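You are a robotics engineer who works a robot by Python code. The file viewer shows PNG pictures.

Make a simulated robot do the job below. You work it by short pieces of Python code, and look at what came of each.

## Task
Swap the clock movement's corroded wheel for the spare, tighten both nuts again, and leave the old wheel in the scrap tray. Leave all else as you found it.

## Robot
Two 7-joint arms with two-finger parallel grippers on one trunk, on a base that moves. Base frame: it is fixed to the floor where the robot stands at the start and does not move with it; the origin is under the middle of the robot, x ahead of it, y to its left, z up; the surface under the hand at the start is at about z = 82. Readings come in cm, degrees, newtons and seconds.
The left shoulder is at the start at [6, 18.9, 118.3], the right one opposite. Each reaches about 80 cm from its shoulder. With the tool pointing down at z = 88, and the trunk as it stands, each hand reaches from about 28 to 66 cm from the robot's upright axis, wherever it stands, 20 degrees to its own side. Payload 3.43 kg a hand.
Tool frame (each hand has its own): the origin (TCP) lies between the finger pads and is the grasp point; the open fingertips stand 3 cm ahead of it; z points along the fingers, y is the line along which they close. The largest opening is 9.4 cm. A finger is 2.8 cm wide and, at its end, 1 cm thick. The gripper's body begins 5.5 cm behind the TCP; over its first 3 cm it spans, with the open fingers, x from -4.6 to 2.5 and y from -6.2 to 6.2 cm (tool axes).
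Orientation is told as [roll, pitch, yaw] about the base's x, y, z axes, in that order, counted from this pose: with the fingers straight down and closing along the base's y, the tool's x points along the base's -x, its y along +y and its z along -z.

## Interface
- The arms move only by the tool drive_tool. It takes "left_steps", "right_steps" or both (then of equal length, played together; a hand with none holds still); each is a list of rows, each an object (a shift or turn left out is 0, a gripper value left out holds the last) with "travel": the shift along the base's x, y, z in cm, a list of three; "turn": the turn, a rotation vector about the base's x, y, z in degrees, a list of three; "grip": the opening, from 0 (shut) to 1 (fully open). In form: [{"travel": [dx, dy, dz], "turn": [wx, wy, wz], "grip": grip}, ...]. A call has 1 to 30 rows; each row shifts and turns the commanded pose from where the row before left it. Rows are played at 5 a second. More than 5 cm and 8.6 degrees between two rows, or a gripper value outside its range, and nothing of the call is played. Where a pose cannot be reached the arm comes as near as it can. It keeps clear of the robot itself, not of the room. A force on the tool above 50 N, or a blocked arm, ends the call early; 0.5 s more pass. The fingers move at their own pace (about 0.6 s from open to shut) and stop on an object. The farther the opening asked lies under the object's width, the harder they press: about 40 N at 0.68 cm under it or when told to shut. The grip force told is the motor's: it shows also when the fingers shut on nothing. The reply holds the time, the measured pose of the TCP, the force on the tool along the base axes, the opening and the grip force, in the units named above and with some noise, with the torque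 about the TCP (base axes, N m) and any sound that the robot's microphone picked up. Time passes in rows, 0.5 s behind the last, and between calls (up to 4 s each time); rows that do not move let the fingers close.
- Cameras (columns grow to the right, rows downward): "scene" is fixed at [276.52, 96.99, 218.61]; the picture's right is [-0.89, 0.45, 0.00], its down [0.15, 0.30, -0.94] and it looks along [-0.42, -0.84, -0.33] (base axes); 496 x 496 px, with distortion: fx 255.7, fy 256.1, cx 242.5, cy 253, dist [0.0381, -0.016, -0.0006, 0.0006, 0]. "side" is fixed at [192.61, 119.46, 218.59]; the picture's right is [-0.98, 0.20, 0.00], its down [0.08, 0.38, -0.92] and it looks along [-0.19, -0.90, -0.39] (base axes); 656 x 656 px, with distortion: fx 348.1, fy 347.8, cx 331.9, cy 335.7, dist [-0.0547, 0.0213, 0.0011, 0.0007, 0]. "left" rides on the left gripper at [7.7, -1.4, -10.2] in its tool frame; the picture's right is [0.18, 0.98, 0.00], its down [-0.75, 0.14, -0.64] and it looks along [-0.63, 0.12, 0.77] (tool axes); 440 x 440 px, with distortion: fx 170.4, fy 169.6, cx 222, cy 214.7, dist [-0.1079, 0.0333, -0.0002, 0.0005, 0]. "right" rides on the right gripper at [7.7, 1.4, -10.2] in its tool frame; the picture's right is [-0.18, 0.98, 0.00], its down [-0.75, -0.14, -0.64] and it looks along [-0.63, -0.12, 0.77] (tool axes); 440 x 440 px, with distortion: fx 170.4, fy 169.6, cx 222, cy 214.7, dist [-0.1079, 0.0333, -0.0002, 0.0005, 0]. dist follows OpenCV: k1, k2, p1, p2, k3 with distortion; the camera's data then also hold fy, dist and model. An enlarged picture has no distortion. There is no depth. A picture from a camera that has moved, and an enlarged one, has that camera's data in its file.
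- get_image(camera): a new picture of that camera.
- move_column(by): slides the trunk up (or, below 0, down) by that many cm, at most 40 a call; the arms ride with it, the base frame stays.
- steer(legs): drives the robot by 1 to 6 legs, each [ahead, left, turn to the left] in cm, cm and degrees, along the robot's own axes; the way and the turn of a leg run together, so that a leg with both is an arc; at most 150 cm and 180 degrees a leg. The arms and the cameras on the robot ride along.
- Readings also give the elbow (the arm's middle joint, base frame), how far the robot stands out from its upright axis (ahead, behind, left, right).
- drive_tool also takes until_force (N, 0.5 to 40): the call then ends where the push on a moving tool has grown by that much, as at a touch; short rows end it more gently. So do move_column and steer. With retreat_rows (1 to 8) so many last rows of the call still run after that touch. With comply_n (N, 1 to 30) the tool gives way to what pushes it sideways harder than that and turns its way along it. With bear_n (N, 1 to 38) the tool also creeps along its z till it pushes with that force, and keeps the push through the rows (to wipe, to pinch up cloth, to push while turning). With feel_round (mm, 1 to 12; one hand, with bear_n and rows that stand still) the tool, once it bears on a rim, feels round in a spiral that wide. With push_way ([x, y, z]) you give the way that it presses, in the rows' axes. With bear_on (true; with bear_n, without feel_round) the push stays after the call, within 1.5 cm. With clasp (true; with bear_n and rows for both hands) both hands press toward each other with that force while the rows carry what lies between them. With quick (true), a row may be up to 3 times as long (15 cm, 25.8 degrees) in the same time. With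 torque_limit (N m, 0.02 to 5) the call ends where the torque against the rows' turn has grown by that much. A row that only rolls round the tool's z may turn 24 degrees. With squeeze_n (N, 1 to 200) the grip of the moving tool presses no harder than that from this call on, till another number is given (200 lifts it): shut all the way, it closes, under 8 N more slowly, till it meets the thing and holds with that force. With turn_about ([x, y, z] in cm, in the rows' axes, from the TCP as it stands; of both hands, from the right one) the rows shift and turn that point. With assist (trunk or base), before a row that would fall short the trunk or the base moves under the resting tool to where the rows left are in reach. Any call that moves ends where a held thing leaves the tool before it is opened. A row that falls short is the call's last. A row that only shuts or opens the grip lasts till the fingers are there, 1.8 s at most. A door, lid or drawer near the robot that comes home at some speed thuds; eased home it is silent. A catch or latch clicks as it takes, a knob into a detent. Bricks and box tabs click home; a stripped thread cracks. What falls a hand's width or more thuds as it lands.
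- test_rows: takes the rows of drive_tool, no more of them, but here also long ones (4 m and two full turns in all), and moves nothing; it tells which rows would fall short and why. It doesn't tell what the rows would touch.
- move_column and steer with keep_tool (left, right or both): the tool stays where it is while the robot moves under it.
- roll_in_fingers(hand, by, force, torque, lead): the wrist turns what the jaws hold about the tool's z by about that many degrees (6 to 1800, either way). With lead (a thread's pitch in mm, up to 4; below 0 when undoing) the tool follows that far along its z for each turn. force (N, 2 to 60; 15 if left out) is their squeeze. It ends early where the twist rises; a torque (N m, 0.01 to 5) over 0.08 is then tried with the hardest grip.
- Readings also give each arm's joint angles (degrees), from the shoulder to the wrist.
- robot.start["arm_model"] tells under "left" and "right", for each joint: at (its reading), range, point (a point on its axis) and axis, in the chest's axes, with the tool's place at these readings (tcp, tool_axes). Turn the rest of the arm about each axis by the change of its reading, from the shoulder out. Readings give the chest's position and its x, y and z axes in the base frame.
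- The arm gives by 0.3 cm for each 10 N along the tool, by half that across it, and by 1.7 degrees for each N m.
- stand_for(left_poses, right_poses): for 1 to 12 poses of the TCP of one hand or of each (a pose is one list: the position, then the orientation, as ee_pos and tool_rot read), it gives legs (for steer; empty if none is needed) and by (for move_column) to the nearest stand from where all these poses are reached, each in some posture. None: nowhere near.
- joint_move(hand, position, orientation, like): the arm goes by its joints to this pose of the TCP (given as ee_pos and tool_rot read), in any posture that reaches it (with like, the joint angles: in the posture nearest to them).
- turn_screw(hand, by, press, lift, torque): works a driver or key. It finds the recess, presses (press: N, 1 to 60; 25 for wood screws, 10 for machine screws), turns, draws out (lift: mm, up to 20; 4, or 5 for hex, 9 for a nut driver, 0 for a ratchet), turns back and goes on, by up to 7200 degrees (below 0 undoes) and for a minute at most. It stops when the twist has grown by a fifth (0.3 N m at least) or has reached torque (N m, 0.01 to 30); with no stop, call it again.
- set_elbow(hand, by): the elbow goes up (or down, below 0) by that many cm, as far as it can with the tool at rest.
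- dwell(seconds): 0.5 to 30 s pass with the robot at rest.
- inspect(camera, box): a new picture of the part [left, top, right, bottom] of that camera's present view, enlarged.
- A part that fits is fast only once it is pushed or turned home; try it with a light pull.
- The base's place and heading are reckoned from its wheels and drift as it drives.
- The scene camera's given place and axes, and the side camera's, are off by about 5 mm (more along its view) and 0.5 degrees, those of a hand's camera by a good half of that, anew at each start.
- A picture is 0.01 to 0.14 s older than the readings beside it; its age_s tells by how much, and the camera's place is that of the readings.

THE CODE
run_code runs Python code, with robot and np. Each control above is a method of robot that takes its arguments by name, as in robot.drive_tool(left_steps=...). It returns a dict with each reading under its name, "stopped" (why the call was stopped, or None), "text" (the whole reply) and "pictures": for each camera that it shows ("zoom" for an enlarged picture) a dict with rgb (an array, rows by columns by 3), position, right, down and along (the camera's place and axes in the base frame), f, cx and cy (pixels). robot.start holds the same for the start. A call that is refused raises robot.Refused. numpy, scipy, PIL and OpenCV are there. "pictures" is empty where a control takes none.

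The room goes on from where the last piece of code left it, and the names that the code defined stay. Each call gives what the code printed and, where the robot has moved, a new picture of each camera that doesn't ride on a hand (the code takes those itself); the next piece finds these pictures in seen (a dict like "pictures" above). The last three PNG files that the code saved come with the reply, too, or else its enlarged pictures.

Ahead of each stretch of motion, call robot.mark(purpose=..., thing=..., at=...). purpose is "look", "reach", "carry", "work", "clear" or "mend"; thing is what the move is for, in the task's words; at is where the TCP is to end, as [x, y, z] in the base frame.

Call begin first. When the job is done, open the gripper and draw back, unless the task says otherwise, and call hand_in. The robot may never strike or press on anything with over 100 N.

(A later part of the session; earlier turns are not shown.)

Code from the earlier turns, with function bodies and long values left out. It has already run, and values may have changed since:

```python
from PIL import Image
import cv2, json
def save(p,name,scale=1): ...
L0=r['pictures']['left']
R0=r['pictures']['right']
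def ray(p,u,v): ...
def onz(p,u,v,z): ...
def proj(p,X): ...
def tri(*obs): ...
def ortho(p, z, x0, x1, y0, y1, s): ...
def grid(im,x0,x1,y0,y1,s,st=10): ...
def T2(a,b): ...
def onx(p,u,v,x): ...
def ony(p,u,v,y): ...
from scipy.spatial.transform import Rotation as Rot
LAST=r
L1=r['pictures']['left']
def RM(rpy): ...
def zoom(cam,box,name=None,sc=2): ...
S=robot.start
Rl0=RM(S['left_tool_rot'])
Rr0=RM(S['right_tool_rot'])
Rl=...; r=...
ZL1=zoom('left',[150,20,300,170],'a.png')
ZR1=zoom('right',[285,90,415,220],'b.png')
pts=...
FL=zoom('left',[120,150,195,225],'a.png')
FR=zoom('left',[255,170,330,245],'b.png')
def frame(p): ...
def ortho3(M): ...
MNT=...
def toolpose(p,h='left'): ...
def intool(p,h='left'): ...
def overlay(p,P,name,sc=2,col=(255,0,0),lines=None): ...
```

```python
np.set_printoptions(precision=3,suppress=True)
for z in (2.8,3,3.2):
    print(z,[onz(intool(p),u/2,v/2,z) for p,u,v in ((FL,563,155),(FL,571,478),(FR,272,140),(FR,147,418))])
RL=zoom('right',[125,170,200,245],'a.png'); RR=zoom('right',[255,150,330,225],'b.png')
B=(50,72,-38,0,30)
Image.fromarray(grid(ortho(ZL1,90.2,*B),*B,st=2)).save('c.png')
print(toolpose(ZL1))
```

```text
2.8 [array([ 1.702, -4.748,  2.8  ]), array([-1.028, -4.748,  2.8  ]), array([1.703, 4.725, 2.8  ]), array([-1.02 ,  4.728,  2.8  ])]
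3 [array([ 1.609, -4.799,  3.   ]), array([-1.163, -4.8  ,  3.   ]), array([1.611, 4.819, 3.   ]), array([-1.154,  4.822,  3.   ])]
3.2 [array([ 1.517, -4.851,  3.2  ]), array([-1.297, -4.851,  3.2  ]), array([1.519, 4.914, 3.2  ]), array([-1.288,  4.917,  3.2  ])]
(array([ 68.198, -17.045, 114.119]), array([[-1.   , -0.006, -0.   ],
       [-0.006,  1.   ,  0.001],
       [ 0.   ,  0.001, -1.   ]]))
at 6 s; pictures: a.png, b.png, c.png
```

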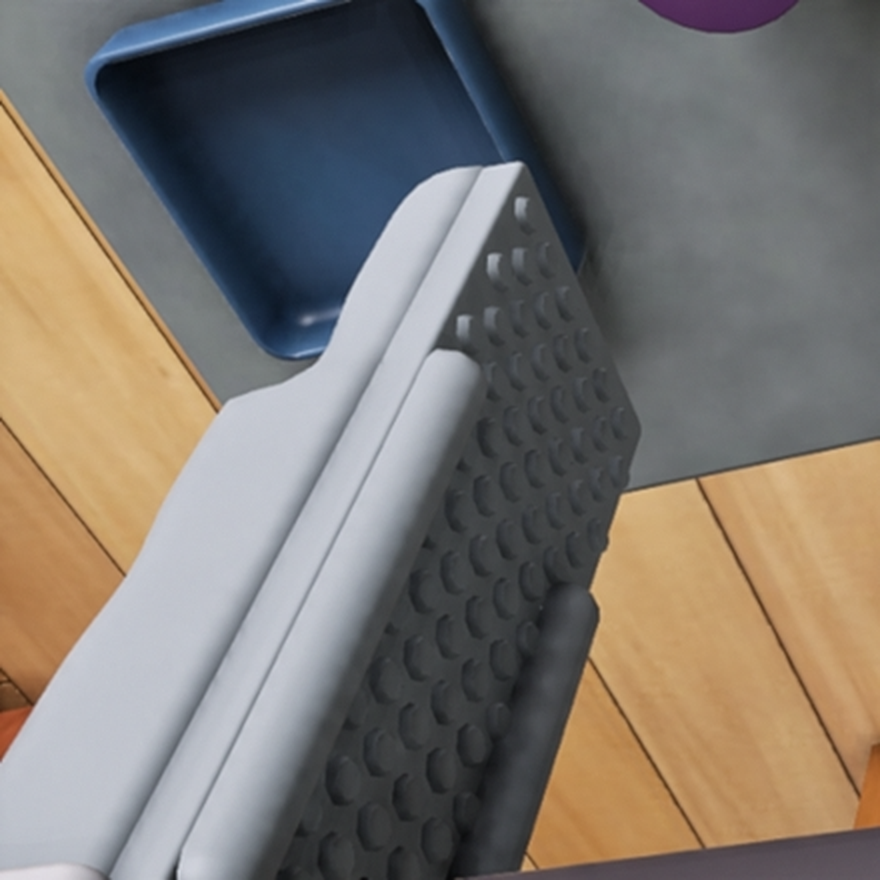

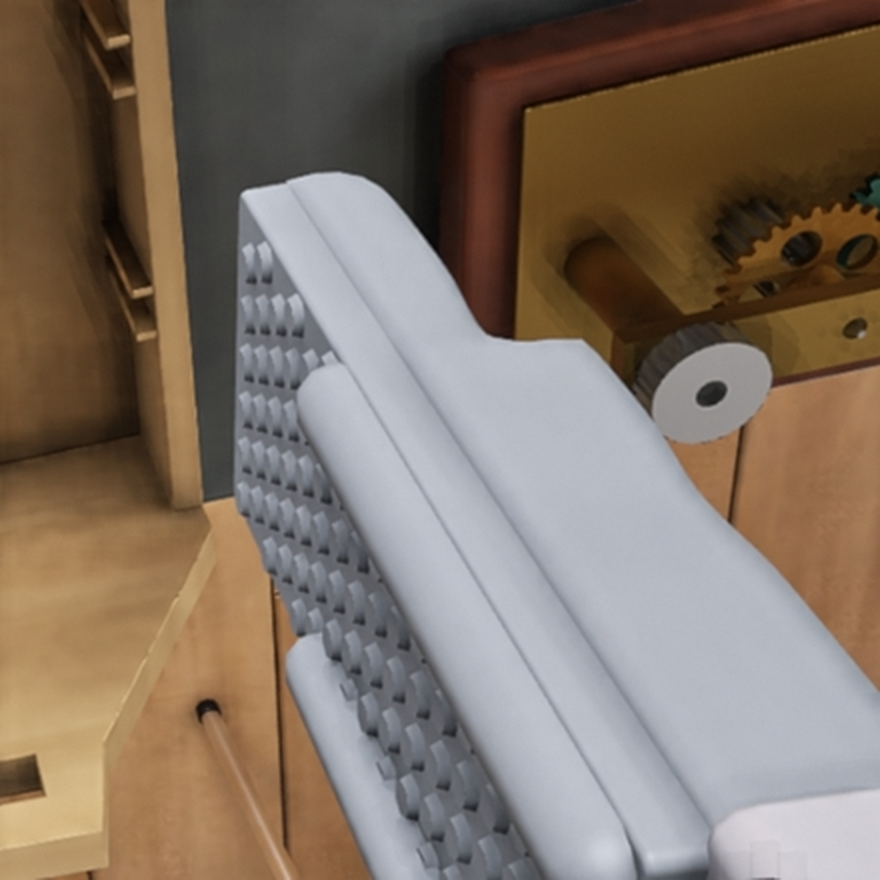

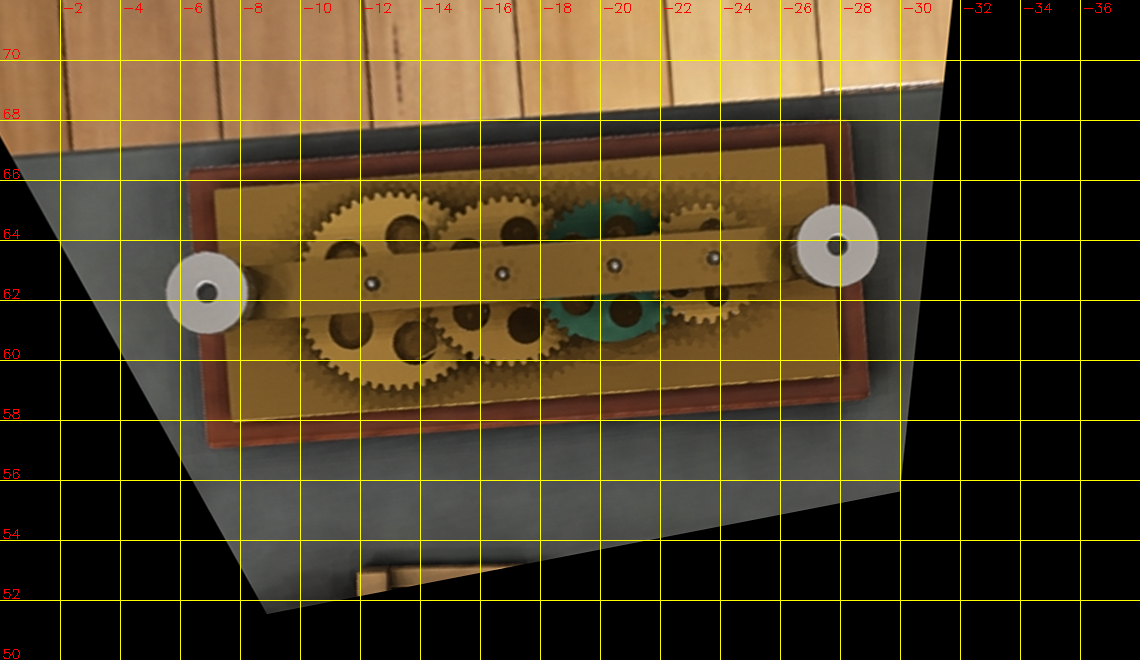

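```python
TOFF={'left':np.array([0.2,0.02,0.]),'right':np.array([0.,0.,0.])}
ST={'r':r}; GR={'left':1.0,'right':1.0}; LOG=[]
def snap(h='left'): return robot.get_image(camera=h)['pictures'][h]
def pose(h='left',p=None):
    p=p or snap(h); t,R=toolpose(p,h); return t+R@TOFF[h],R
def rpy(R): return Rot.from_matrix(R@np.diag([-1.,1,-1])).as_euler('xyz',degrees=True)
def brief(r,h='left'):
    ST['r']=r
    print('stop:',r['stopped'],'| pos',r[h+'_ee_pos'],'rot',r[h+'_tool_rot'],'F',r[h+'_ft_force'],'M',r[h+'_moment'],'w',r[h+'_gripper_width'],'gf',r[h+'_gripper_force'],'q',r[h+'_joint angles'],'chest z',r['chest position'][2])
    known=('clock','left_','right_','trunk travel','robot x','stands out','chest ')
    for l in r['text'].split('\n'):
        if not l.startswith(known): print('   >>',l)
def path_rows(p0,R0,way,R1=None,g0=None,g1=None,step=3.5,n=None,rnd=3.0,rot_span=(0,1),grip_span=(0,1)):
    P=[np.array(p0,float)]+[np.array(w,float) for w in way]
    pts=[P[0]]
    for i in range(1,len(P)-1):
        a,b,c=P[i-1],P[i],P[i+1]; la,lc=np.linalg.norm(b-a),np.linalg.norm(c-b)
        ra,rc=min(rnd,la*0.5),min(rnd,lc*0.5)
        s=b+(a-b)/max(la,1e-9)*ra; e=b+(c-b)/max(lc,1e-9)*rc
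        for t in np.linspace(0,1,9): pts.append((1-t)**2*s+2*t*(1-t)*b+t*t*e)
    pts.append(P[-1]); pts=np.array(pts)
    d=np.r_[0,np.cumsum(np.linalg.norm(np.diff(pts,axis=0),axis=1))]; Ln=d[-1]
    rv=np.zeros(3) if R1 is None else Rot.from_matrix(R1@R0.T).as_rotvec(degrees=True)
    if n is None: n=int(max(2,np.ceil(Ln/step*1.3),np.ceil(np.linalg.norm(rv)/8.3*1.3/(rot_span[1]-rot_span[0]))))
    def prof(t,a=0.22):
        t=np.clip(t,0,1); v=1/(1-a)
        return np.where(t<a,v*t*t/(2*a),np.where(t>1-a,1-v*(1-t)**2/(2*a),v*(t-a/2)))
    T=np.linspace(0,1,n+1); s=prof(T)
    Q=np.array([np.interp(s*Ln,d,pts[:,k]) for k in range(3)]).T if Ln>1e-9 else np.tile(pts[0],(n+1,1))
    sr=prof((T-rot_span[0])/(rot_span[1]-rot_span[0])); sg=np.clip((T-grip_span[0])/(grip_span[1]-grip_span[0]),0,1)
    rows=[]
    for i in range(n):
        row={'travel':[float(x) for x in Q[i+1]-Q[i]],'turn':[float(x) for x in rv*(sr[i+1]-sr[i])]}
        if g1 is not None: row['grip']=float(g0+(g1-g0)*sg[i+1])
        rows.append(row)
    return rows
def go(h,way,yaw=None,w=None,R1=None,test=True,kw={},tail=0,**k):
    p0,R0=pose(h)
    if R1 is None and yaw is not None: R1=RM([0,0,yaw])
    g1=None if w is None else w/9.4
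    rows=path_rows(p0,R0,way,R1,GR[h],g1,**k)+[{}]*tail
    if test:
        t=robot.test_rows(**{h+'_steps':rows})['text']; print(len(rows),'rows:',t)
        if 'short' in t and 'no row' not in t.lower() and 'none' not in t.lower(): return None
    r=robot.drive_tool(**{h+'_steps':rows},**kw)
    if g1 is not None: GR[h]=g1
    brief(r,h); p,R=pose(h); print('   cam pose',p,rpy(R)); return r
def zat(h,X,half=37,name=None,sc=2):
    p=snap(h); u=proj(p,X); u=np.clip(u,half,440-half)
    return zoom(h,[u[0]-half,u[1]-half,u[0]+half,u[1]+half],name,sc)
NA=np.array([62.25,-7.4,91.7]); NB=np.array([63.7,-27.45,91.7])
p0,R0=pose('left'); rows=path_rows(p0,R0,[[62.25,-7.4,98.5]],RM([0,0,4]),1,4.2/9.4)
print(robot.test_rows(left_steps=rows)['text'])
```

```text
every row is in reach
at 6 s; pictures: scene, side
```

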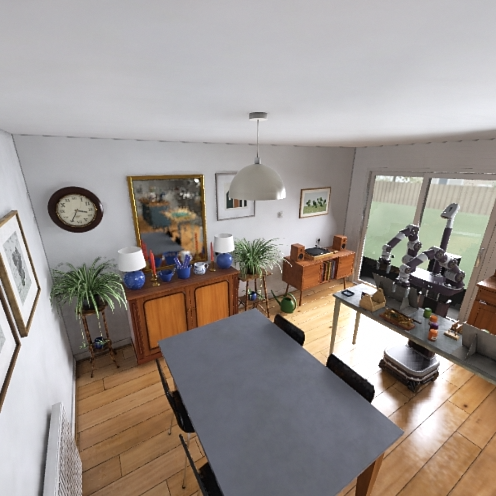

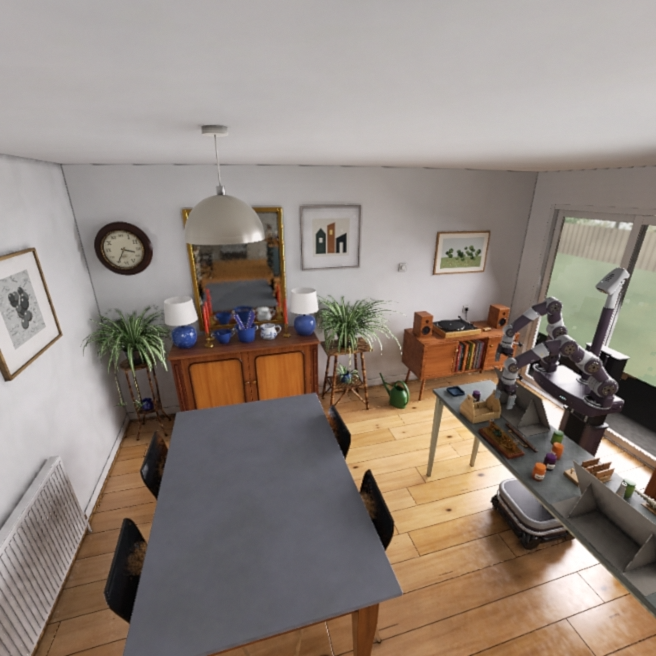

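```python
def go(h,way,yaw=None,w=None,R1=None,test=True,kw={},tail=0,**k):
    p0,R0=pose(h)
    if R1 is None and yaw is not None: R1=RM([0,0,yaw])
    g1=None if w is None else w/9.4
    rows=path_rows(p0,R0,way,R1,GR[h],g1,**k)+[{}]*tail
    if test:
        t=robot.test_rows(**{h+'_steps':rows})['text']
        if 'every row is in reach' not in t: print(len(rows),'rows:',t); raise RuntimeError('reach')
    r=robot.drive_tool(**{h+'_steps':rows},**kw)
    if g1 is not None: GR[h]=g1
    brief(r,h); p,R=pose(h); print('   cam pose',p,rpy(R)); return r
robot.mark(purpose='reach',thing='near nut',at=[62.25,-7.4,93.7])
r=go('left',[[62.25,-7.4,98.0]],yaw=4,w=4.4)
L2=snap(); save(L2,'a.png',2)
ZA2=zat('left',NA,37,'b.png')
ZM2=zoom('left',[50,60,270,230],'c.png')
```

```text
stop: None | pos [62.45, -7.29, 98.11] rot [0.1, 0.0, 4.0] F [-0.1, -0.3, 0.4] M [-0.01, 0.02, 0.0] w 4.41 gf 0.1 q [-8.2, 43.2, 18.8, 95.3, -0.1, 22.9, 11.9] chest z 126.21
   >> left joints allow a turn about the tool's z of: [180.0, -160.0]
   cam pose [62.173 -7.344 98.07 ] [0.07  0.168 3.971]
at 9 s; pictures: scene, side, a.png, b.png, c.png
```

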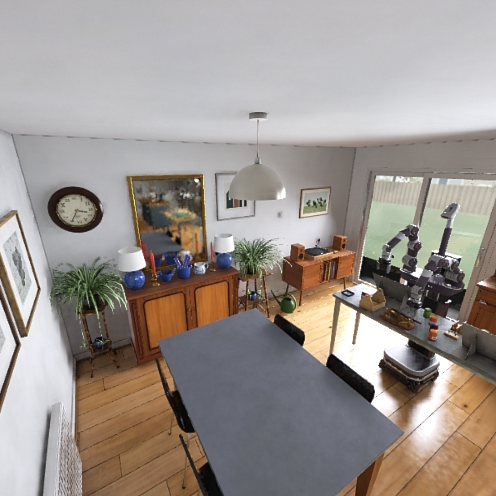

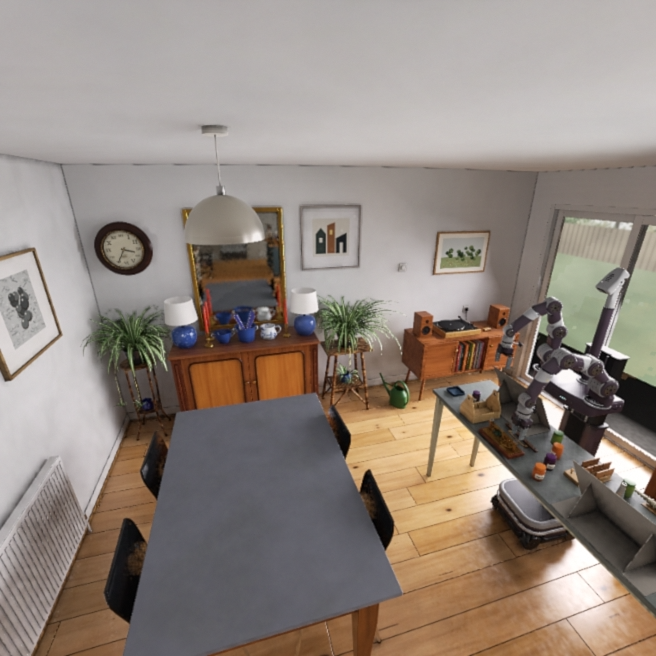

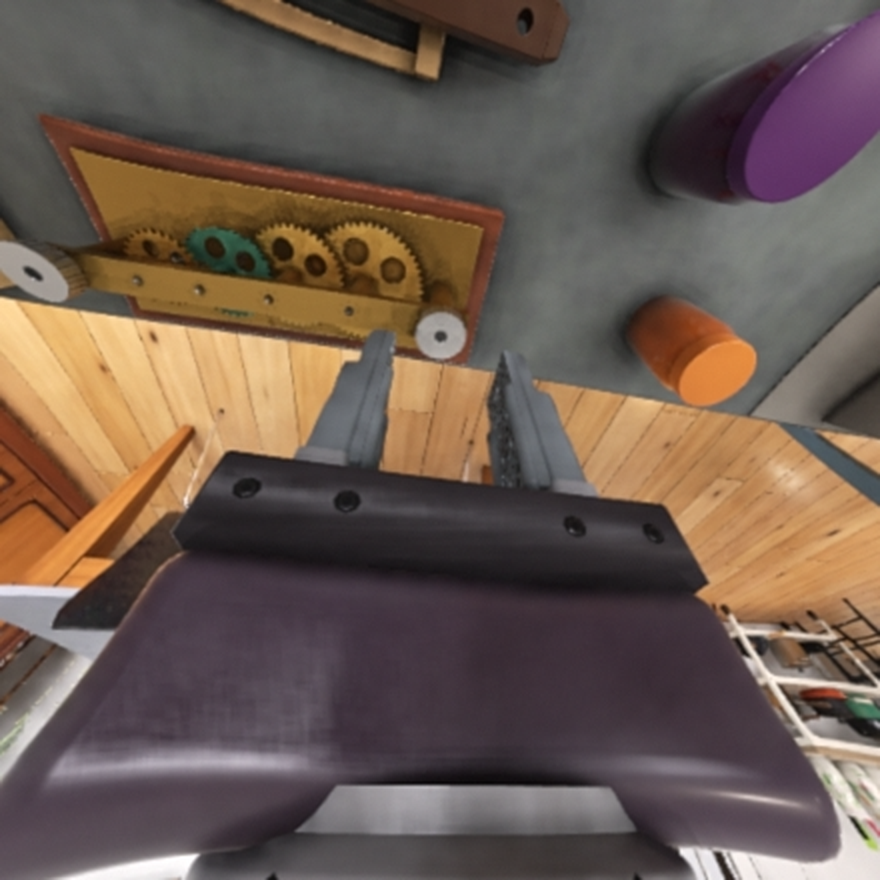

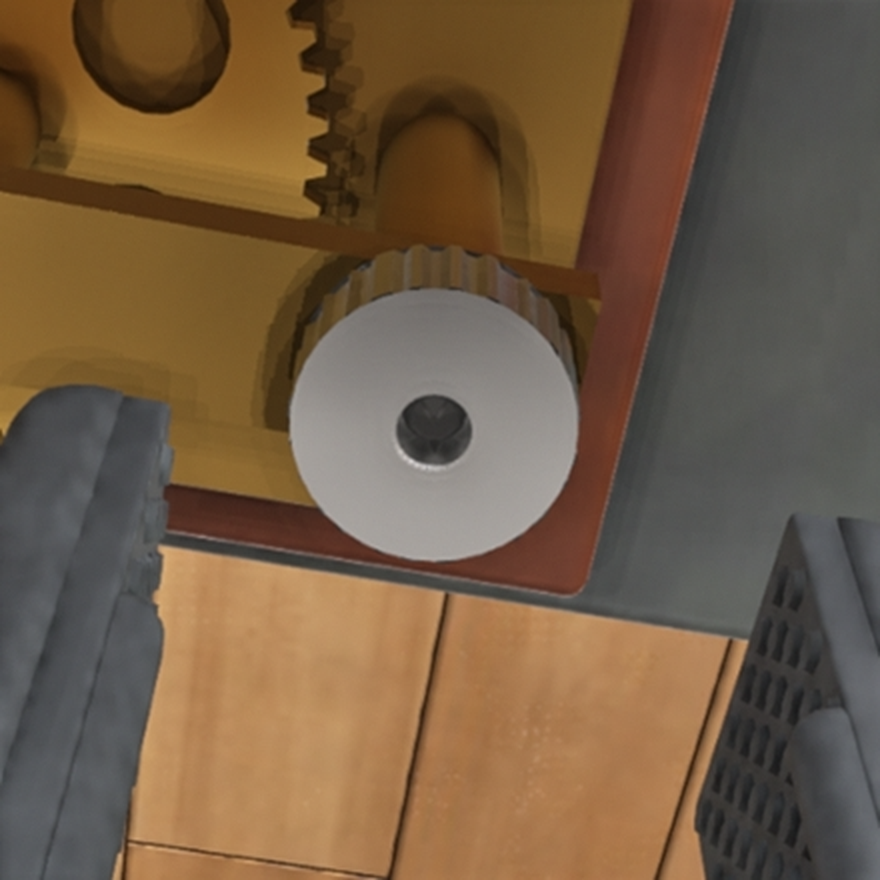

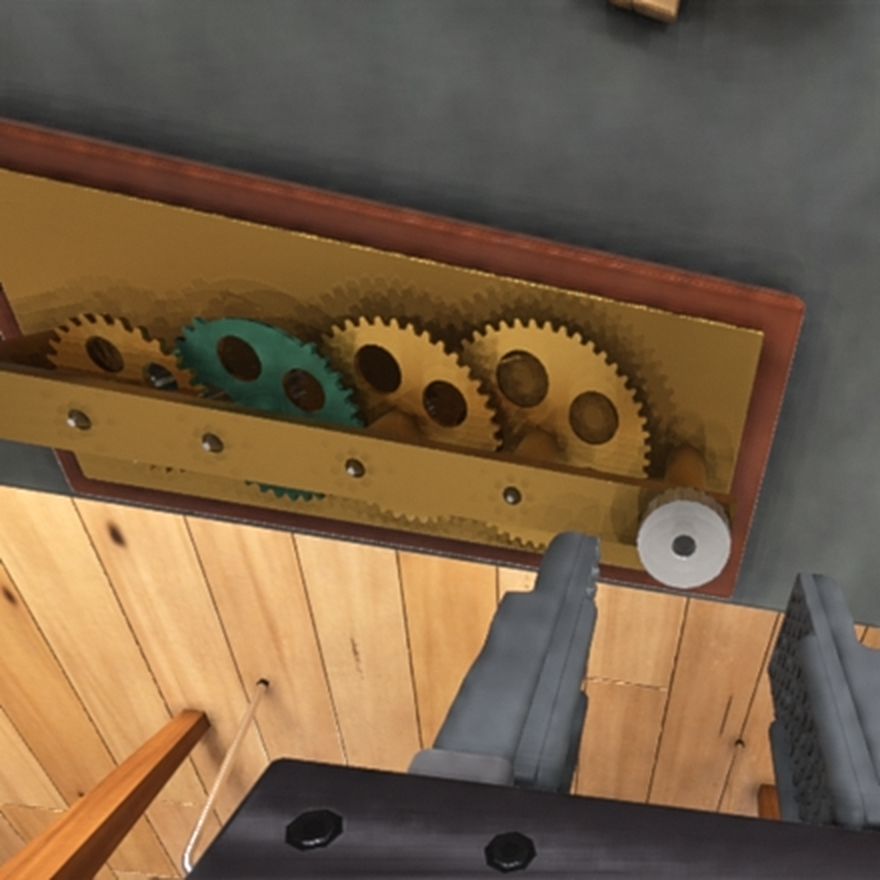

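```python
from scipy.optimize import least_squares
for z in (2.8,3,3.2):
    print(z,[onz(intool(ZA2),u/2,v/2,z) for u,v in ((169,403),(792,514),(696,815))])
p2={'nA':(ZA2,434.5,429),'p1':(ZM2,512.5,495.5),'p2':(ZM2,354.5,468),'p3':(ZM2,212,443),'p4':(ZM2,79,420),'c2':(ZM2,764,332)}
for k,(p,u,v) in p2.items(): print(k,tri((ZL1,pts[k][0][0]/2,pts[k][0][1]/2),(p,u/2,v/2)))
def circ(p,uv,z,sc=2):
    P=np.array([onz(p,u/sc,v/sc,z)[:2] for u,v in uv]); A=np.c_[2*P,np.ones(len(P))]; s=np.linalg.lstsq(A,(P**2).sum(1),rcond=None)[0]
    rr=np.sqrt(s[2]+s[0]**2+s[1]**2); return s[:2],rr,np.std(np.linalg.norm(P-s[:2],axis=1))
nut2=[(290,420),(578,430),(434,289),(434,561),(330,330),(537,330),(332,520),(535,522)]
for z in (91.3,91.5,91.7,91.9): print(z,circ(ZA2,nut2,z),circ(ZL1,[(723,538),(810,520),(775,479),(756,579)],z))
print('bridge top edge', [onz(ZA2,u/2,v/2,90.2) for u,v in ((0,191),(320,248),(601,299),(290,432))])
print('bridge low edge', [onz(ZA2,u/2,v/2,z) for z in (89.8,89.7,89.6) for u,v in ((0,167),(601,271))])
print('nut bottom', [onz(ZA2,434/2,245/2,z) for z in (90.2,90.4,90.6)])
```

```text
2.8 [array([ 1.704, -2.293,  2.8  ]), array([1.688, 2.24 , 2.8  ]), array([-1.035,  2.258,  2.8  ])]
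3 [array([ 1.611, -2.307,  3.   ]), array([1.596, 2.296, 3.   ]), array([-1.17 ,  2.314,  3.   ])]
3.2 [array([ 1.519, -2.321,  3.2  ]), array([1.503, 2.352, 3.2  ]), array([-1.304,  2.37 ,  3.2  ])]
nA (array([62.123, -7.477, 91.786]), [0.07114312119799182, 0.07114312119799863])
p1 (array([ 62.471, -12.482,  90.477]), [0.07910195269280224, 0.07910195269278796])
p2 (array([ 62.796, -16.793,  90.497]), [0.08491413593450918, 0.08491413593450826])
p3 (array([ 63.062, -20.481,  90.502]), [0.08001673663128475, 0.08001673663127759])
p4 (array([ 63.317, -23.781,  90.484]), [0.0737586163455178, 0.07375861634551628])
c2 (array([57.477, -6.024, 84.647]), [0.0673723786365814, 0.0673723786365716])
91.3 (array([62.314, -7.485]), np.float64(1.3258282204969427), np.float64(0.0017358275003608293)) (array([62.198, -7.251]), np.float64(1.3186751050617211), np.float64(0.004502185910229783))
91.5 (array([62.226, -7.506]), np.float64(1.3102210607504328), np.float64(0.0017153939806405546)) (array([62.188, -7.319]), np.float64(1.3106879754136926), np.float64(0.0044749164619542516))
91.7 (array([62.138, -7.527]), np.float64(1.2946139010048554), np.float64(0.0016949604609195613)) (array([62.178, -7.387]), np.float64(1.3027008457623033), np.float64(0.0044476470136777255))
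91.9 (array([62.049, -7.549]), np.float64(1.2790067412557258), np.float64(0.0016745269411978002)) (array([62.167, -7.455]), np.float64(1.2947137161156406), np.float64(0.004420377565403469))
bridge top edge [array([ 61.551, -11.741,  90.2  ]), array([61.328, -8.827, 90.2  ]), array([61.133, -6.173, 90.2  ]), array([63.162, -8.736, 90.2  ])]
bridge low edge [array([ 61.483, -11.818,  89.8  ]), array([61.015, -6.185, 89.8  ]), array([ 61.519, -11.832,  89.7  ]), array([61.048, -6.168, 89.7  ]), array([ 61.556, -11.846,  89.6  ]), array([61.082, -6.151, 89.6  ])]
nut bottom [array([61.037, -7.815, 90.2  ]), array([60.968, -7.831, 90.4  ]), array([60.9  , -7.848, 90.6  ])]
at 9 s; pictures: none, as the robot has not moved
```

```python
TOFF['left']=np.array([0.22,0.0,0.])
NA=np.array([62.16,-7.52,91.65])
robot.mark(purpose='reach',thing='near nut',at=[62.16,-7.52,93.65])
r=go('left',[[62.16,-7.52,93.65]],yaw=4,w=3.6,n=5)
ZA3=zat('left',NA,37,'a.png')
```

```text
stop: None | pos [62.41, -7.5, 93.6] rot [0.0, 0.0, 4.0] F [-0.6, -0.2, -0.1] M [-0.01, 0.02, 0.01] w 4.06 gf 0.1 q [-8.5, 49.5, 20.5, 91.4, 0.2, 18.6, 11.9] chest z 126.21
   >> left joints allow a turn about the tool's z of: [180.0, -160.0]
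   cam pose [62.081 -7.618 93.685] [-0.043  0.185  4.025]
at 10 s; pictures: scene, side, a.png
```

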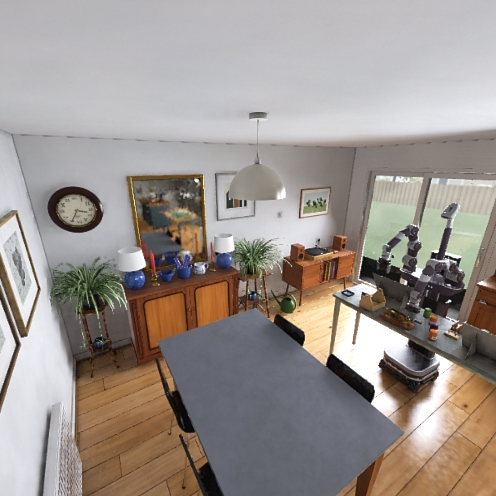

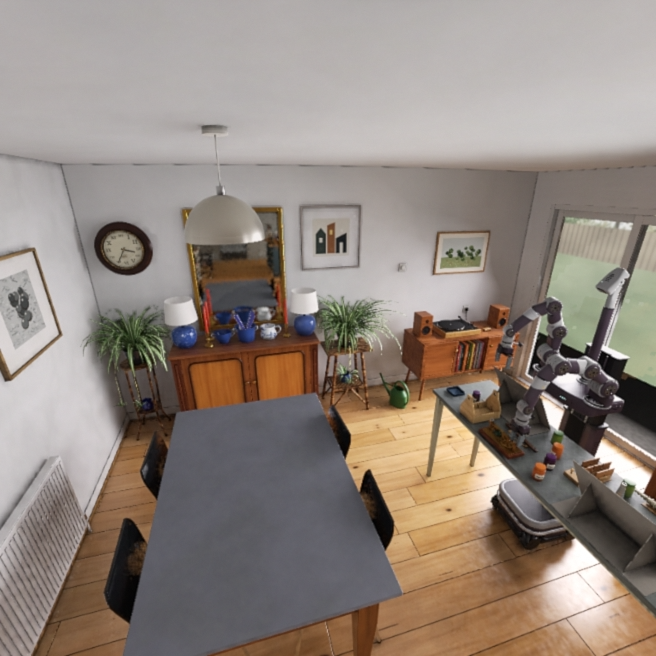

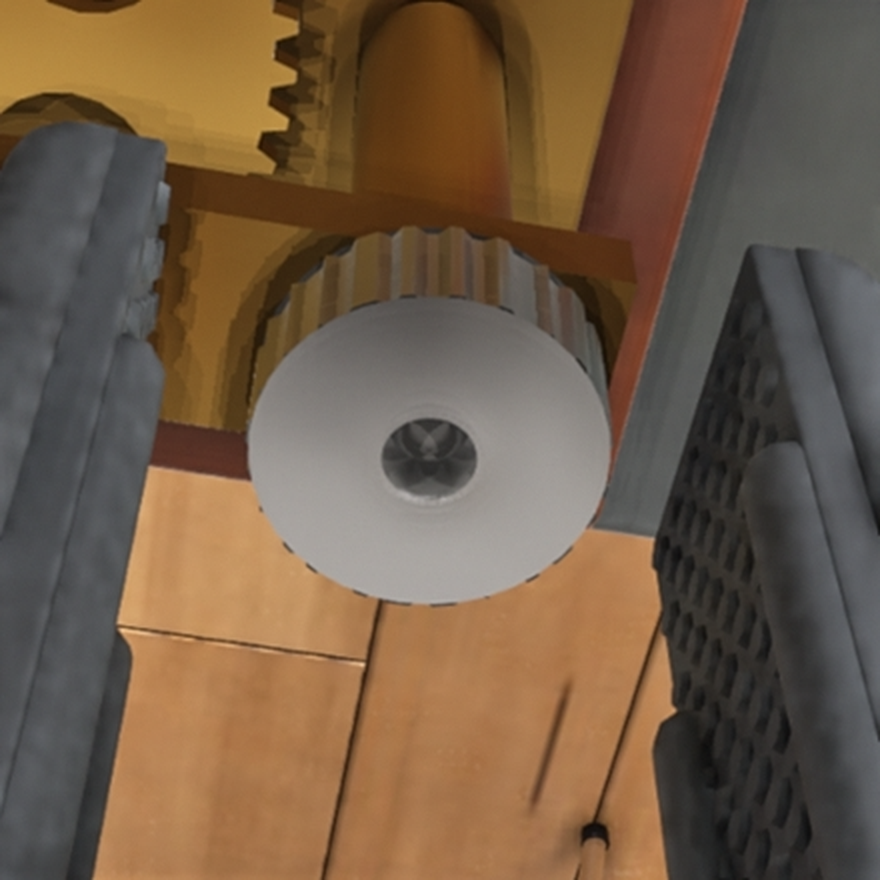

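```python
from scipy.ndimage import map_coordinates, gaussian_filter
def cpts(c,r,n=60,R=np.eye(3),a0=0,a1=360):
    a=np.radians(np.linspace(a0,a1,n)); return np.array(c)+(np.c_[r*np.cos(a),r*np.sin(a),0*a])@R.T
def fitc(p,uv,r=None,z=None,sc=2,z0=91):
    # fit a level circle to clicked points; either radius or height is known
    if z is not None: c,rr,e=circ(p,uv,z,sc); return np.r_[c,z],rr,e
    f=lambda zz: circ(p,uv,zz[0],sc)[1]-r
    zz=least_squares(f,[z0]).x[0]; c,rr,e=circ(p,uv,zz,sc); return np.r_[c,zz],rr,e
def edgefit(p,c,r,span=(6,3,2),fixz=False,a0=0,a1=360):
    g=gaussian_filter(np.asarray(p['rgb']).astype(float),(0.7,0.7,0)); c=np.array(c,float)
    for s in span:
        P=cpts(c,r,90,a0=a0,a1=a1); U=np.array([proj(p,X) for X in P]); Tn=np.gradient(U,axis=0); N=np.c_[Tn[:,1],-Tn[:,0]]; N/=np.linalg.norm(N,axis=1)[:,None]
        ts=np.arange(-s,s+.01,.25); uv=[]; W=[]
        for u,n in zip(U,N):
            q=u[None]+ts[:,None]*n[None]-0.5
            v=np.array([map_coordinates(g[...,k],[q[:,1],q[:,0]],order=1,mode='nearest') for k in range(3)]); d=np.linalg.norm(np.gradient(v,axis=1),axis=0)
            i=d.argmax(); uv.append(u+ts[i]*n); W.append(min(d[i]/2,1))
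        W=np.array(W); D=[ray(p,*u) for u in uv]; o=D[0][0]; D=np.array([d for _,d in D])
        def res(x):
            zz=c[2] if fixz else x[2]; Q=o+D*((zz-o[2])/D[:,2])[:,None]; return W*(np.linalg.norm(Q[:,:2]-x[:2],axis=1)-r)
        s_=least_squares(res,c[:2] if fixz else c,loss='cauchy',f_scale=0.01); c=np.r_[s_.x,c[2]] if fixz else s_.x
    return c,float(np.median(np.abs(s_.fun)))
uv=[(248,450),(611,455),(430,296),(430,603)]
c,_,_=fitc(ZA3,uv,r=1.3); print(c, edgefit(ZA3,c,1.3))
q=intool(ZA3); c,_,_=fitc(q,uv,r=1.3,z0=2); c2=edgefit(q,c,1.3); print('tool',c-TOFF['left'],c2[0]-TOFF['left'])
print(edgefit(ZA2,NA,1.3),edgefit(ZL1,NA,1.3),edgefit(ZL1,NB,1.3))
print(tri((ZA3,430/2,457/2),(ZA2,434.5/2,429/2),(ZL1,766.5/2,530/2)))
print('orange',tri((L1,740/2,245/2),(L2,718/2,372/2)))
print([onz(q,u/2,v/2,3) for u,v in ((164,141),(750,244),(655,548))])
```

```text
[62.235 -7.567 91.753] (array([62.247, -7.566, 91.746]), 0.003317500009391683)
tool [-0.156  0.04   1.918] [-0.17   0.041  1.928]
(array([62.161, -7.521, 91.652]), 0.003167672754345374) (array([62.182, -7.358, 91.668]), 0.0009937417590586417) (array([ 63.693, -27.496,  91.643]), 0.008221363936717685)
(array([62.107, -7.533, 91.903]), [0.06255842852823001, 0.07451225535109053, 0.08916061410228628])
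orange (array([60.586, 10.632, 89.672]), [0.21712525820570266, 0.21712525820568904])
[array([ 1.61 , -2.137,  3.   ]), array([1.607, 2.113, 3.   ]), array([-1.124,  2.124,  3.   ])]
at 10 s; pictures: none, as the robot has not moved
```

```python
robot.mark(purpose='work',thing='near nut',at=[62.25,-7.57,93.7])
r=robot.drive_tool(left_steps=[{'travel':[0.17,0.05,0],'grip':3.3/9.4}]); brief(r)
r=robot.roll_in_fingers(hand='left',by=-360,force=20,torque=0.6,lead=-1.0); brief(r)
print(pose()[0],rpy(pose()[1]))
ZA4=zat('left',NA,37,'a.png')
```

```text
stop: None | pos [62.69, -7.48, 93.46] rot [0.0, 0.1, 4.0] F [0.2, -0.7, 0.0] M [-0.03, -0.03, 0.03] w 3.34 gf 0.1 q [-8.4, 50.0, 20.3, 90.8, 0.1, 19.1, 11.9] chest z 126.21
   >> left joints allow a turn about the tool's z of: [180.0, -160.0]
stop: None | pos [62.46, -7.43, 93.68] rot [-0.1, -0.3, 3.6] F [-0.7, -0.7, 0.3] M [0.03, -0.01, 0.01] w 3.91 gf 0.0 q [-8.4, 45.9, 27.1, 87.3, 0.2, 19.3, 11.4] chest z 126.21
   >> fingers rolled: -360.0
   >> strokes: 4
[62.122 -7.384 93.667] [-0.168 -0.237  3.571]
at 42 s; pictures: scene, side, a.png
```

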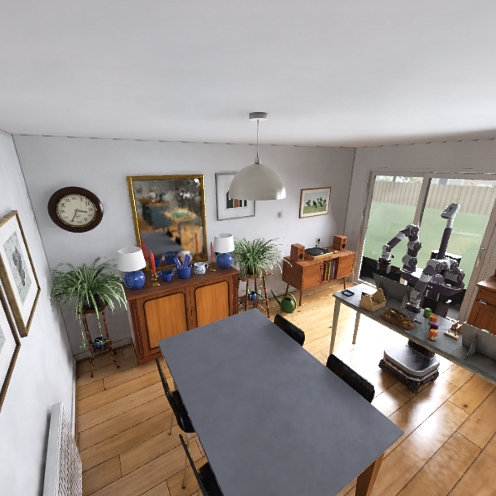

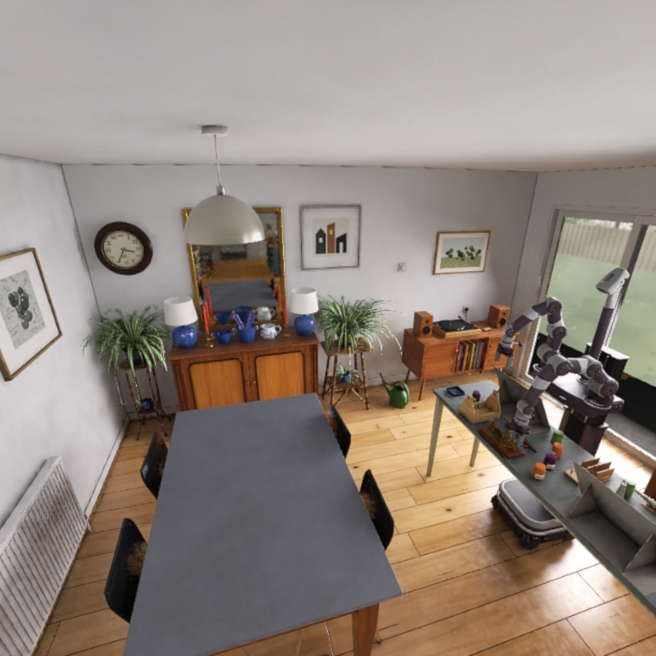

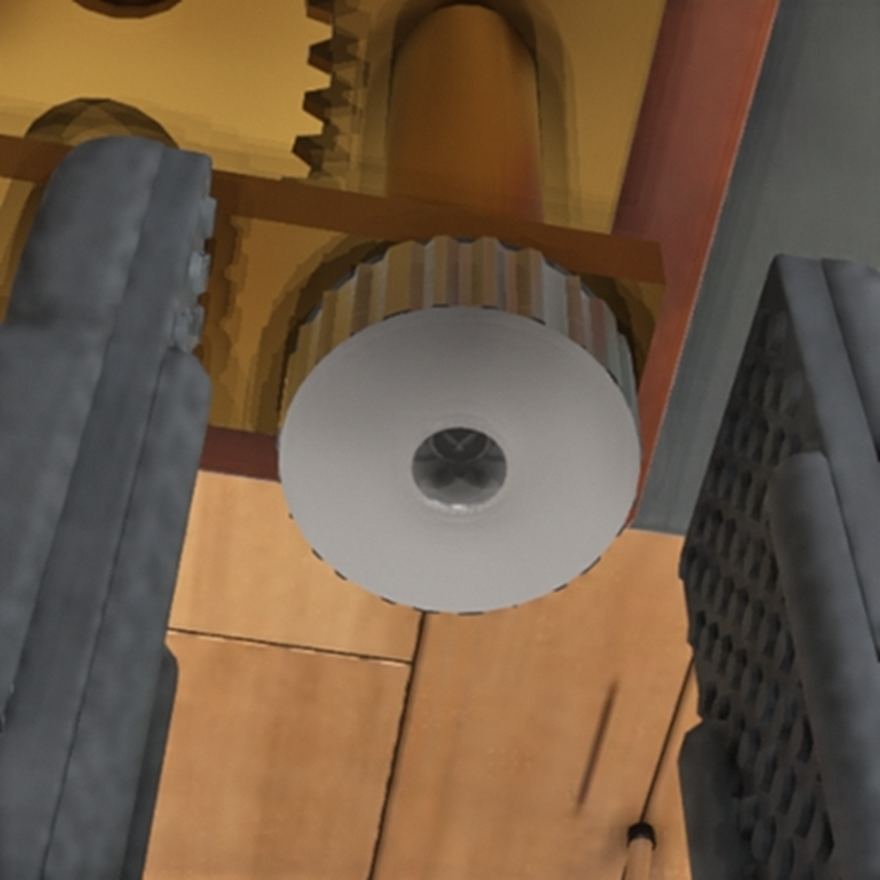

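```python
def nut_tool(p,uvc=None,c0=None,h='left'):
    q=intool(p,h); c0=onz(q,uvc[0]/2,uvc[1]/2,1.9) if c0 is None else c0
    c,e=edgefit(q,c0,1.3,span=(8,4,2)); return c-TOFF[h],e
print(nut_tool(ZA4,(459,467)), edgefit(ZA4,onz(ZA4,459/2,467/2,91.8),1.3))
for p,a,b,n in ((ZA3,(636,283),(633,241),(430,457)),(ZA4,(664,283),(662,243),(459.5,467))):
    print(onz(p,a[0]/2,a[1]/2,90.25),onz(p,n[0]/2,n[1]/2,91.7)-onz(p,a[0]/2,a[1]/2,90.25),onz(p,n[0]/2,n[1]/2,91.8)-onz(p,a[0]/2,a[1]/2,90.25))
ZA4=zat('left',NA,37,'a.png'); print(nut_tool(ZA4,c0=[0,0,1.9]),pose()[0])
```

```text
(array([-0.182,  0.001,  1.97 ]), 0.003880193942414456) (array([62.304, -7.379, 91.712]), 0.003569572418570144)
[61.252 -6.205 90.25 ] [ 1.004 -1.354  1.45 ] [ 0.942 -1.37   1.55 ]
[61.237 -6.062 90.25 ] [ 1.062 -1.317  1.45 ] [ 1.    -1.333  1.55 ]
(array([-0.183,  0.002,  1.972]), 0.0038001771070707013) [62.122 -7.384 93.667]
at 42 s; pictures: a.png
```

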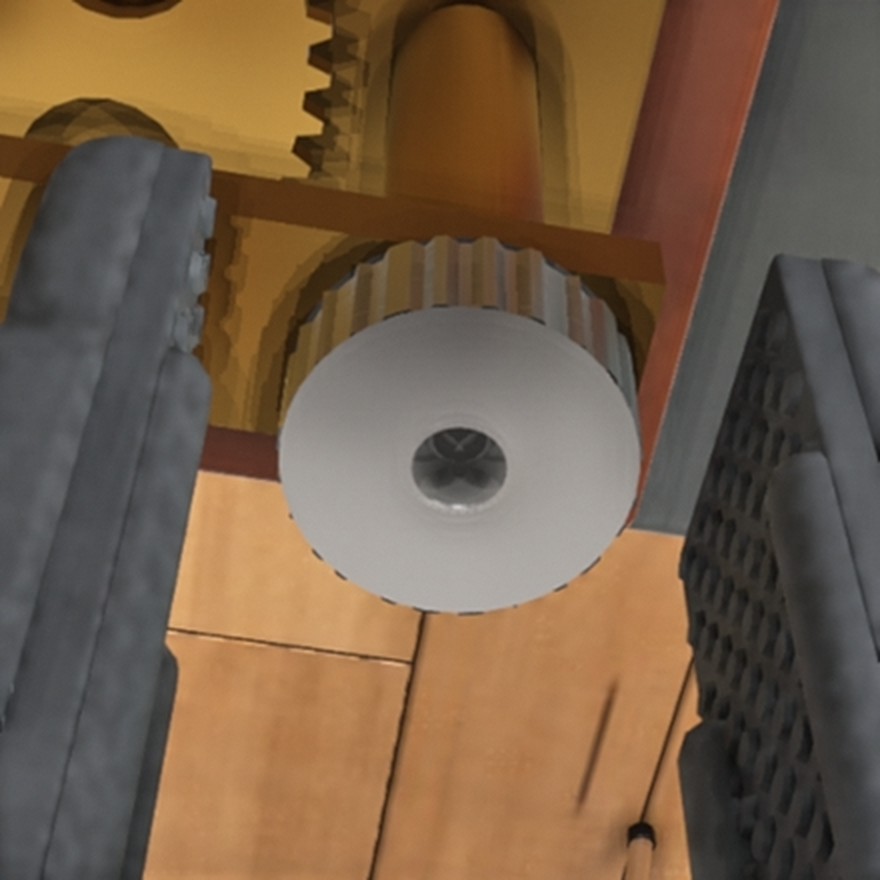

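```python
import time; t0=time.time()
r=robot.roll_in_fingers(hand='left',by=-1800,force=15,torque=0.6,lead=-1.0); brief(r)
print(pose()[0],rpy(pose()[1]),time.time()-t0)
ZA5=zat('left',pose()[0]-[0,0,1.7],45,'a.png'); print(nut_tool(ZA5,c0=[0.05,0,1.95]))
```

```text
stop: None | pos [62.45, -7.39, 94.04] rot [0.0, -0.2, 144.9] F [-0.6, 1.2, 0.0] M [-0.02, -0.03, -0.01] w 3.93 gf 0.1 q [-8.4, 42.3, 33.8, 82.2, -0.1, 21.7, 152.9] chest z 126.21
   >> fingers rolled: -860.0
   >> strokes: 6
[62.658 -7.662 93.986] [  0.066  -0.109 144.978] 60.74257850646973
(array([-0.037,  0.024,  1.952]), 0.004912313935108936)
at 105 s; pictures: scene, side, a.png
```

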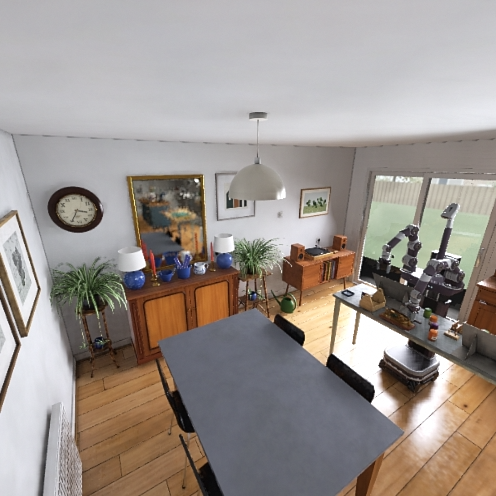

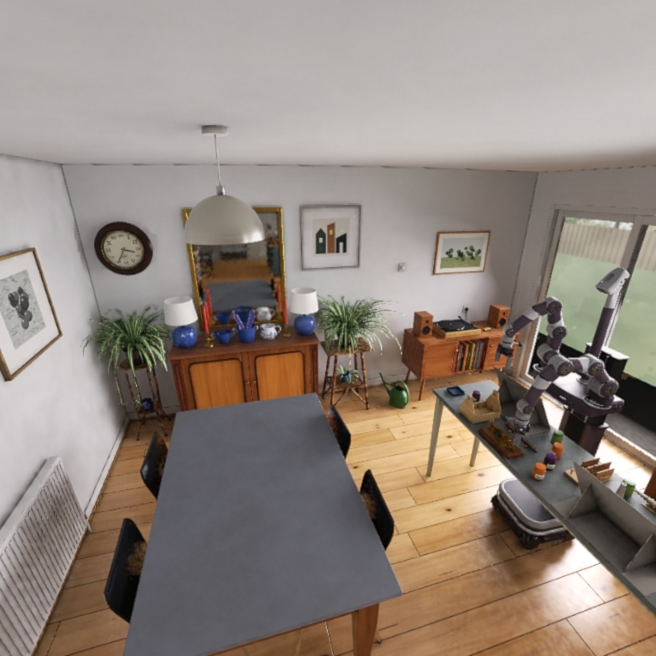

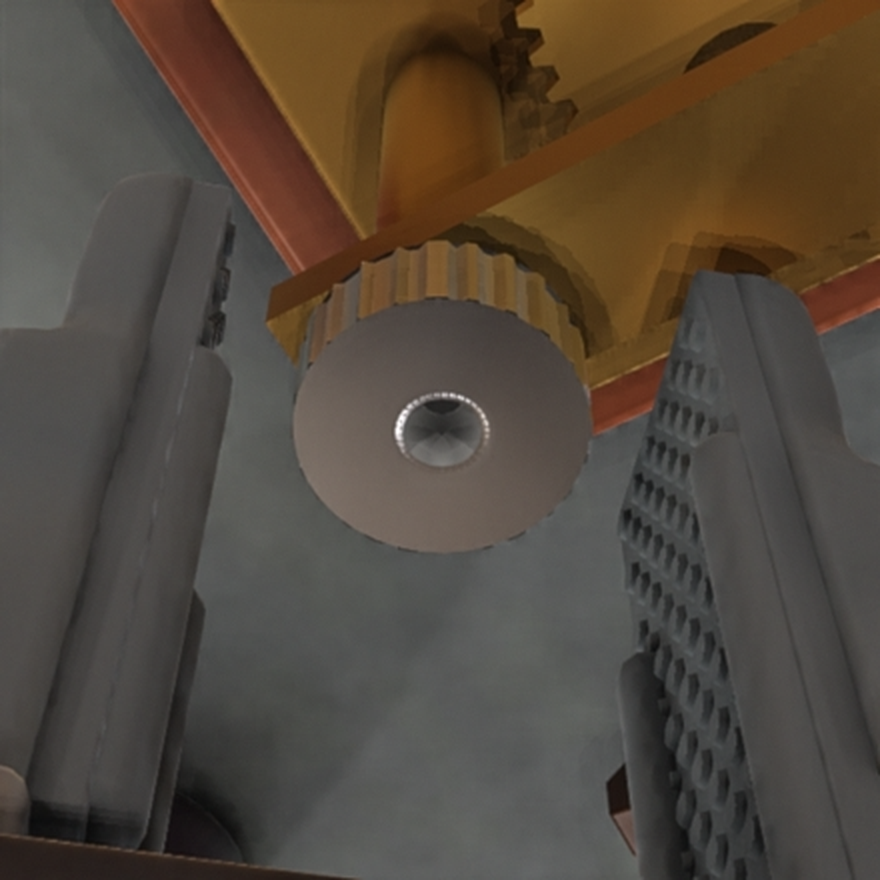

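```python
RN=1.28
def fix(p,h):
    if p.get('fixed'): return p
    t,R=toolpose(p,h); q=dict(p); q['T']=t; q['R']=R; q['position']=p['position']-R@TOFF[h]; q['fixed']=True; q['h']=h; return q
def snap(h='left'): return fix(robot.get_image(camera=h)['pictures'][h],h)
def pose(h='left',p=None):
    p=p or snap(h); return p['T'],p['R']
def zoom(cam,box,name=None,sc=2):
    r=robot.inspect(camera=cam,box=[int(round(b)) for b in box]); p=r['pictures']['zoom']
    if name: save(p,name,sc)
    return fix(p,cam) if cam in TOFF else p
def intool(p,h=None):
    h=h or p.get('h','left'); t,M=MNT[h]; q=dict(p); q['position']=t-TOFF[h]; q['right'],q['down'],q['along']=M.T; return q
def nut_tool(p,c0=(0,0,1.8)):
    return edgefit(intool(p),c0,RN,span=(10,5,2))
for n in ('ZL1','L1','L2','ZA2','ZM2','ZA3','ZA4','ZA5'): globals()[n]=fix(globals()[n],'left')
r=robot.roll_in_fingers(hand='left',by=-1800,force=15,torque=0.6,lead=-1.0); brief(r)
print(pose()[0],rpy(pose()[1]))
ZA6=zat('left',pose()[0]-[0,0,1.7],45,'a.png'); print(nut_tool(ZA6))
```

```text
stop: it has come off its thread and is still held | pos [62.38, -7.57, 94.68] rot [0.1, -0.3, 144.8] F [-0.1, 0.8, 1.0] M [0.02, 0.01, 0.01] w 2.43 gf 12.4 q [-8.5, 41.0, 34.6, 81.9, -0.2, 22.9, 153.2] chest z 126.21
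   >> fingers rolled: -360.0
   >> strokes: 3
   >> stopped: it has come off its thread and is still held
[62.553 -7.495 94.684] [  0.099  -0.385 144.839]
(array([ 0.089, -0.012,  1.774]), 0.008415744468052044)
at 135 s; pictures: scene, side, a.png
```

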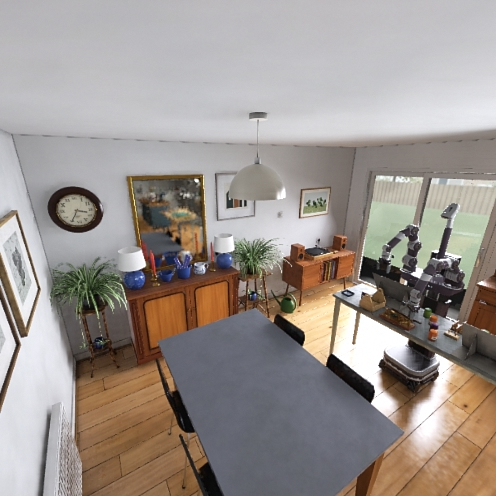

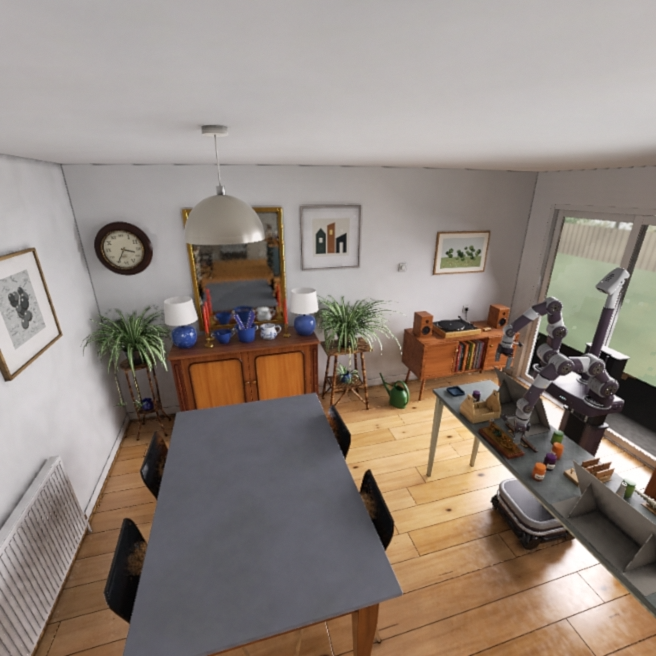

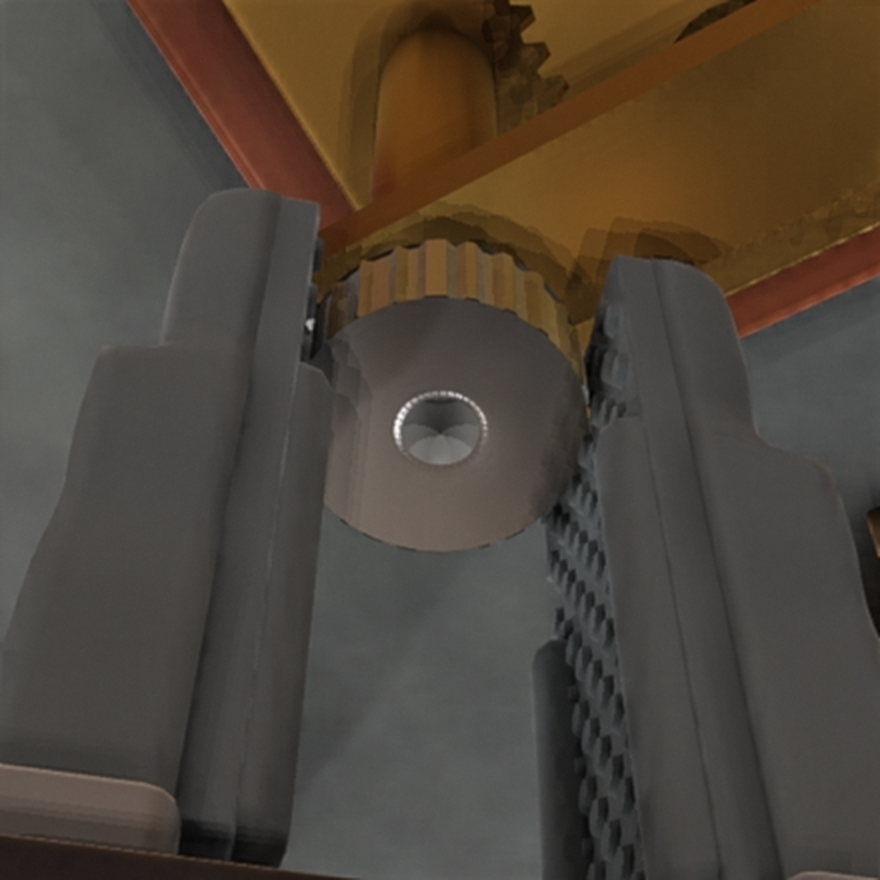

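```python
p0,R0=pose(); OFF_A=(p0.copy(),rpy(R0))
robot.mark(purpose='carry',thing='near nut',at=[63.5,0.6,85.2])
r=go('left',[[p0[0],p0[1],97.0],[63.5,0.6,97.0],[63.5,0.6,93.5]],yaw=4,n=24,rnd=1.5,rot_span=(0.08,1))
L3=snap(); save(L3,'a.png',2)
ZA7=zat('left',NA,37,'b.png')
ZA8=zat('left',pose()[0]-[0,0,1.7],45,'c.png'); print(nut_tool(ZA8))
```

```text
stop: None | pos [63.41, 0.58, 93.49] rot [-0.2, 0.2, 4.0] F [0.4, -0.2, -0.8] M [0.05, 0.01, 0.01] w 2.37 gf 37.2 q [3.2, 43.7, 34.0, 79.8, 0.6, 22.6, -0.2] chest z 126.22
   >> left joints allow a turn about the tool's z of: [170.0, -170.0]
   cam pose [63.385  0.491 93.396] [-0.264  0.281  4.061]
(array([ 0.087, -0.005,  1.78 ]), 0.009472358571161944)
at 140 s; pictures: scene, side, a.png, b.png, c.png
```

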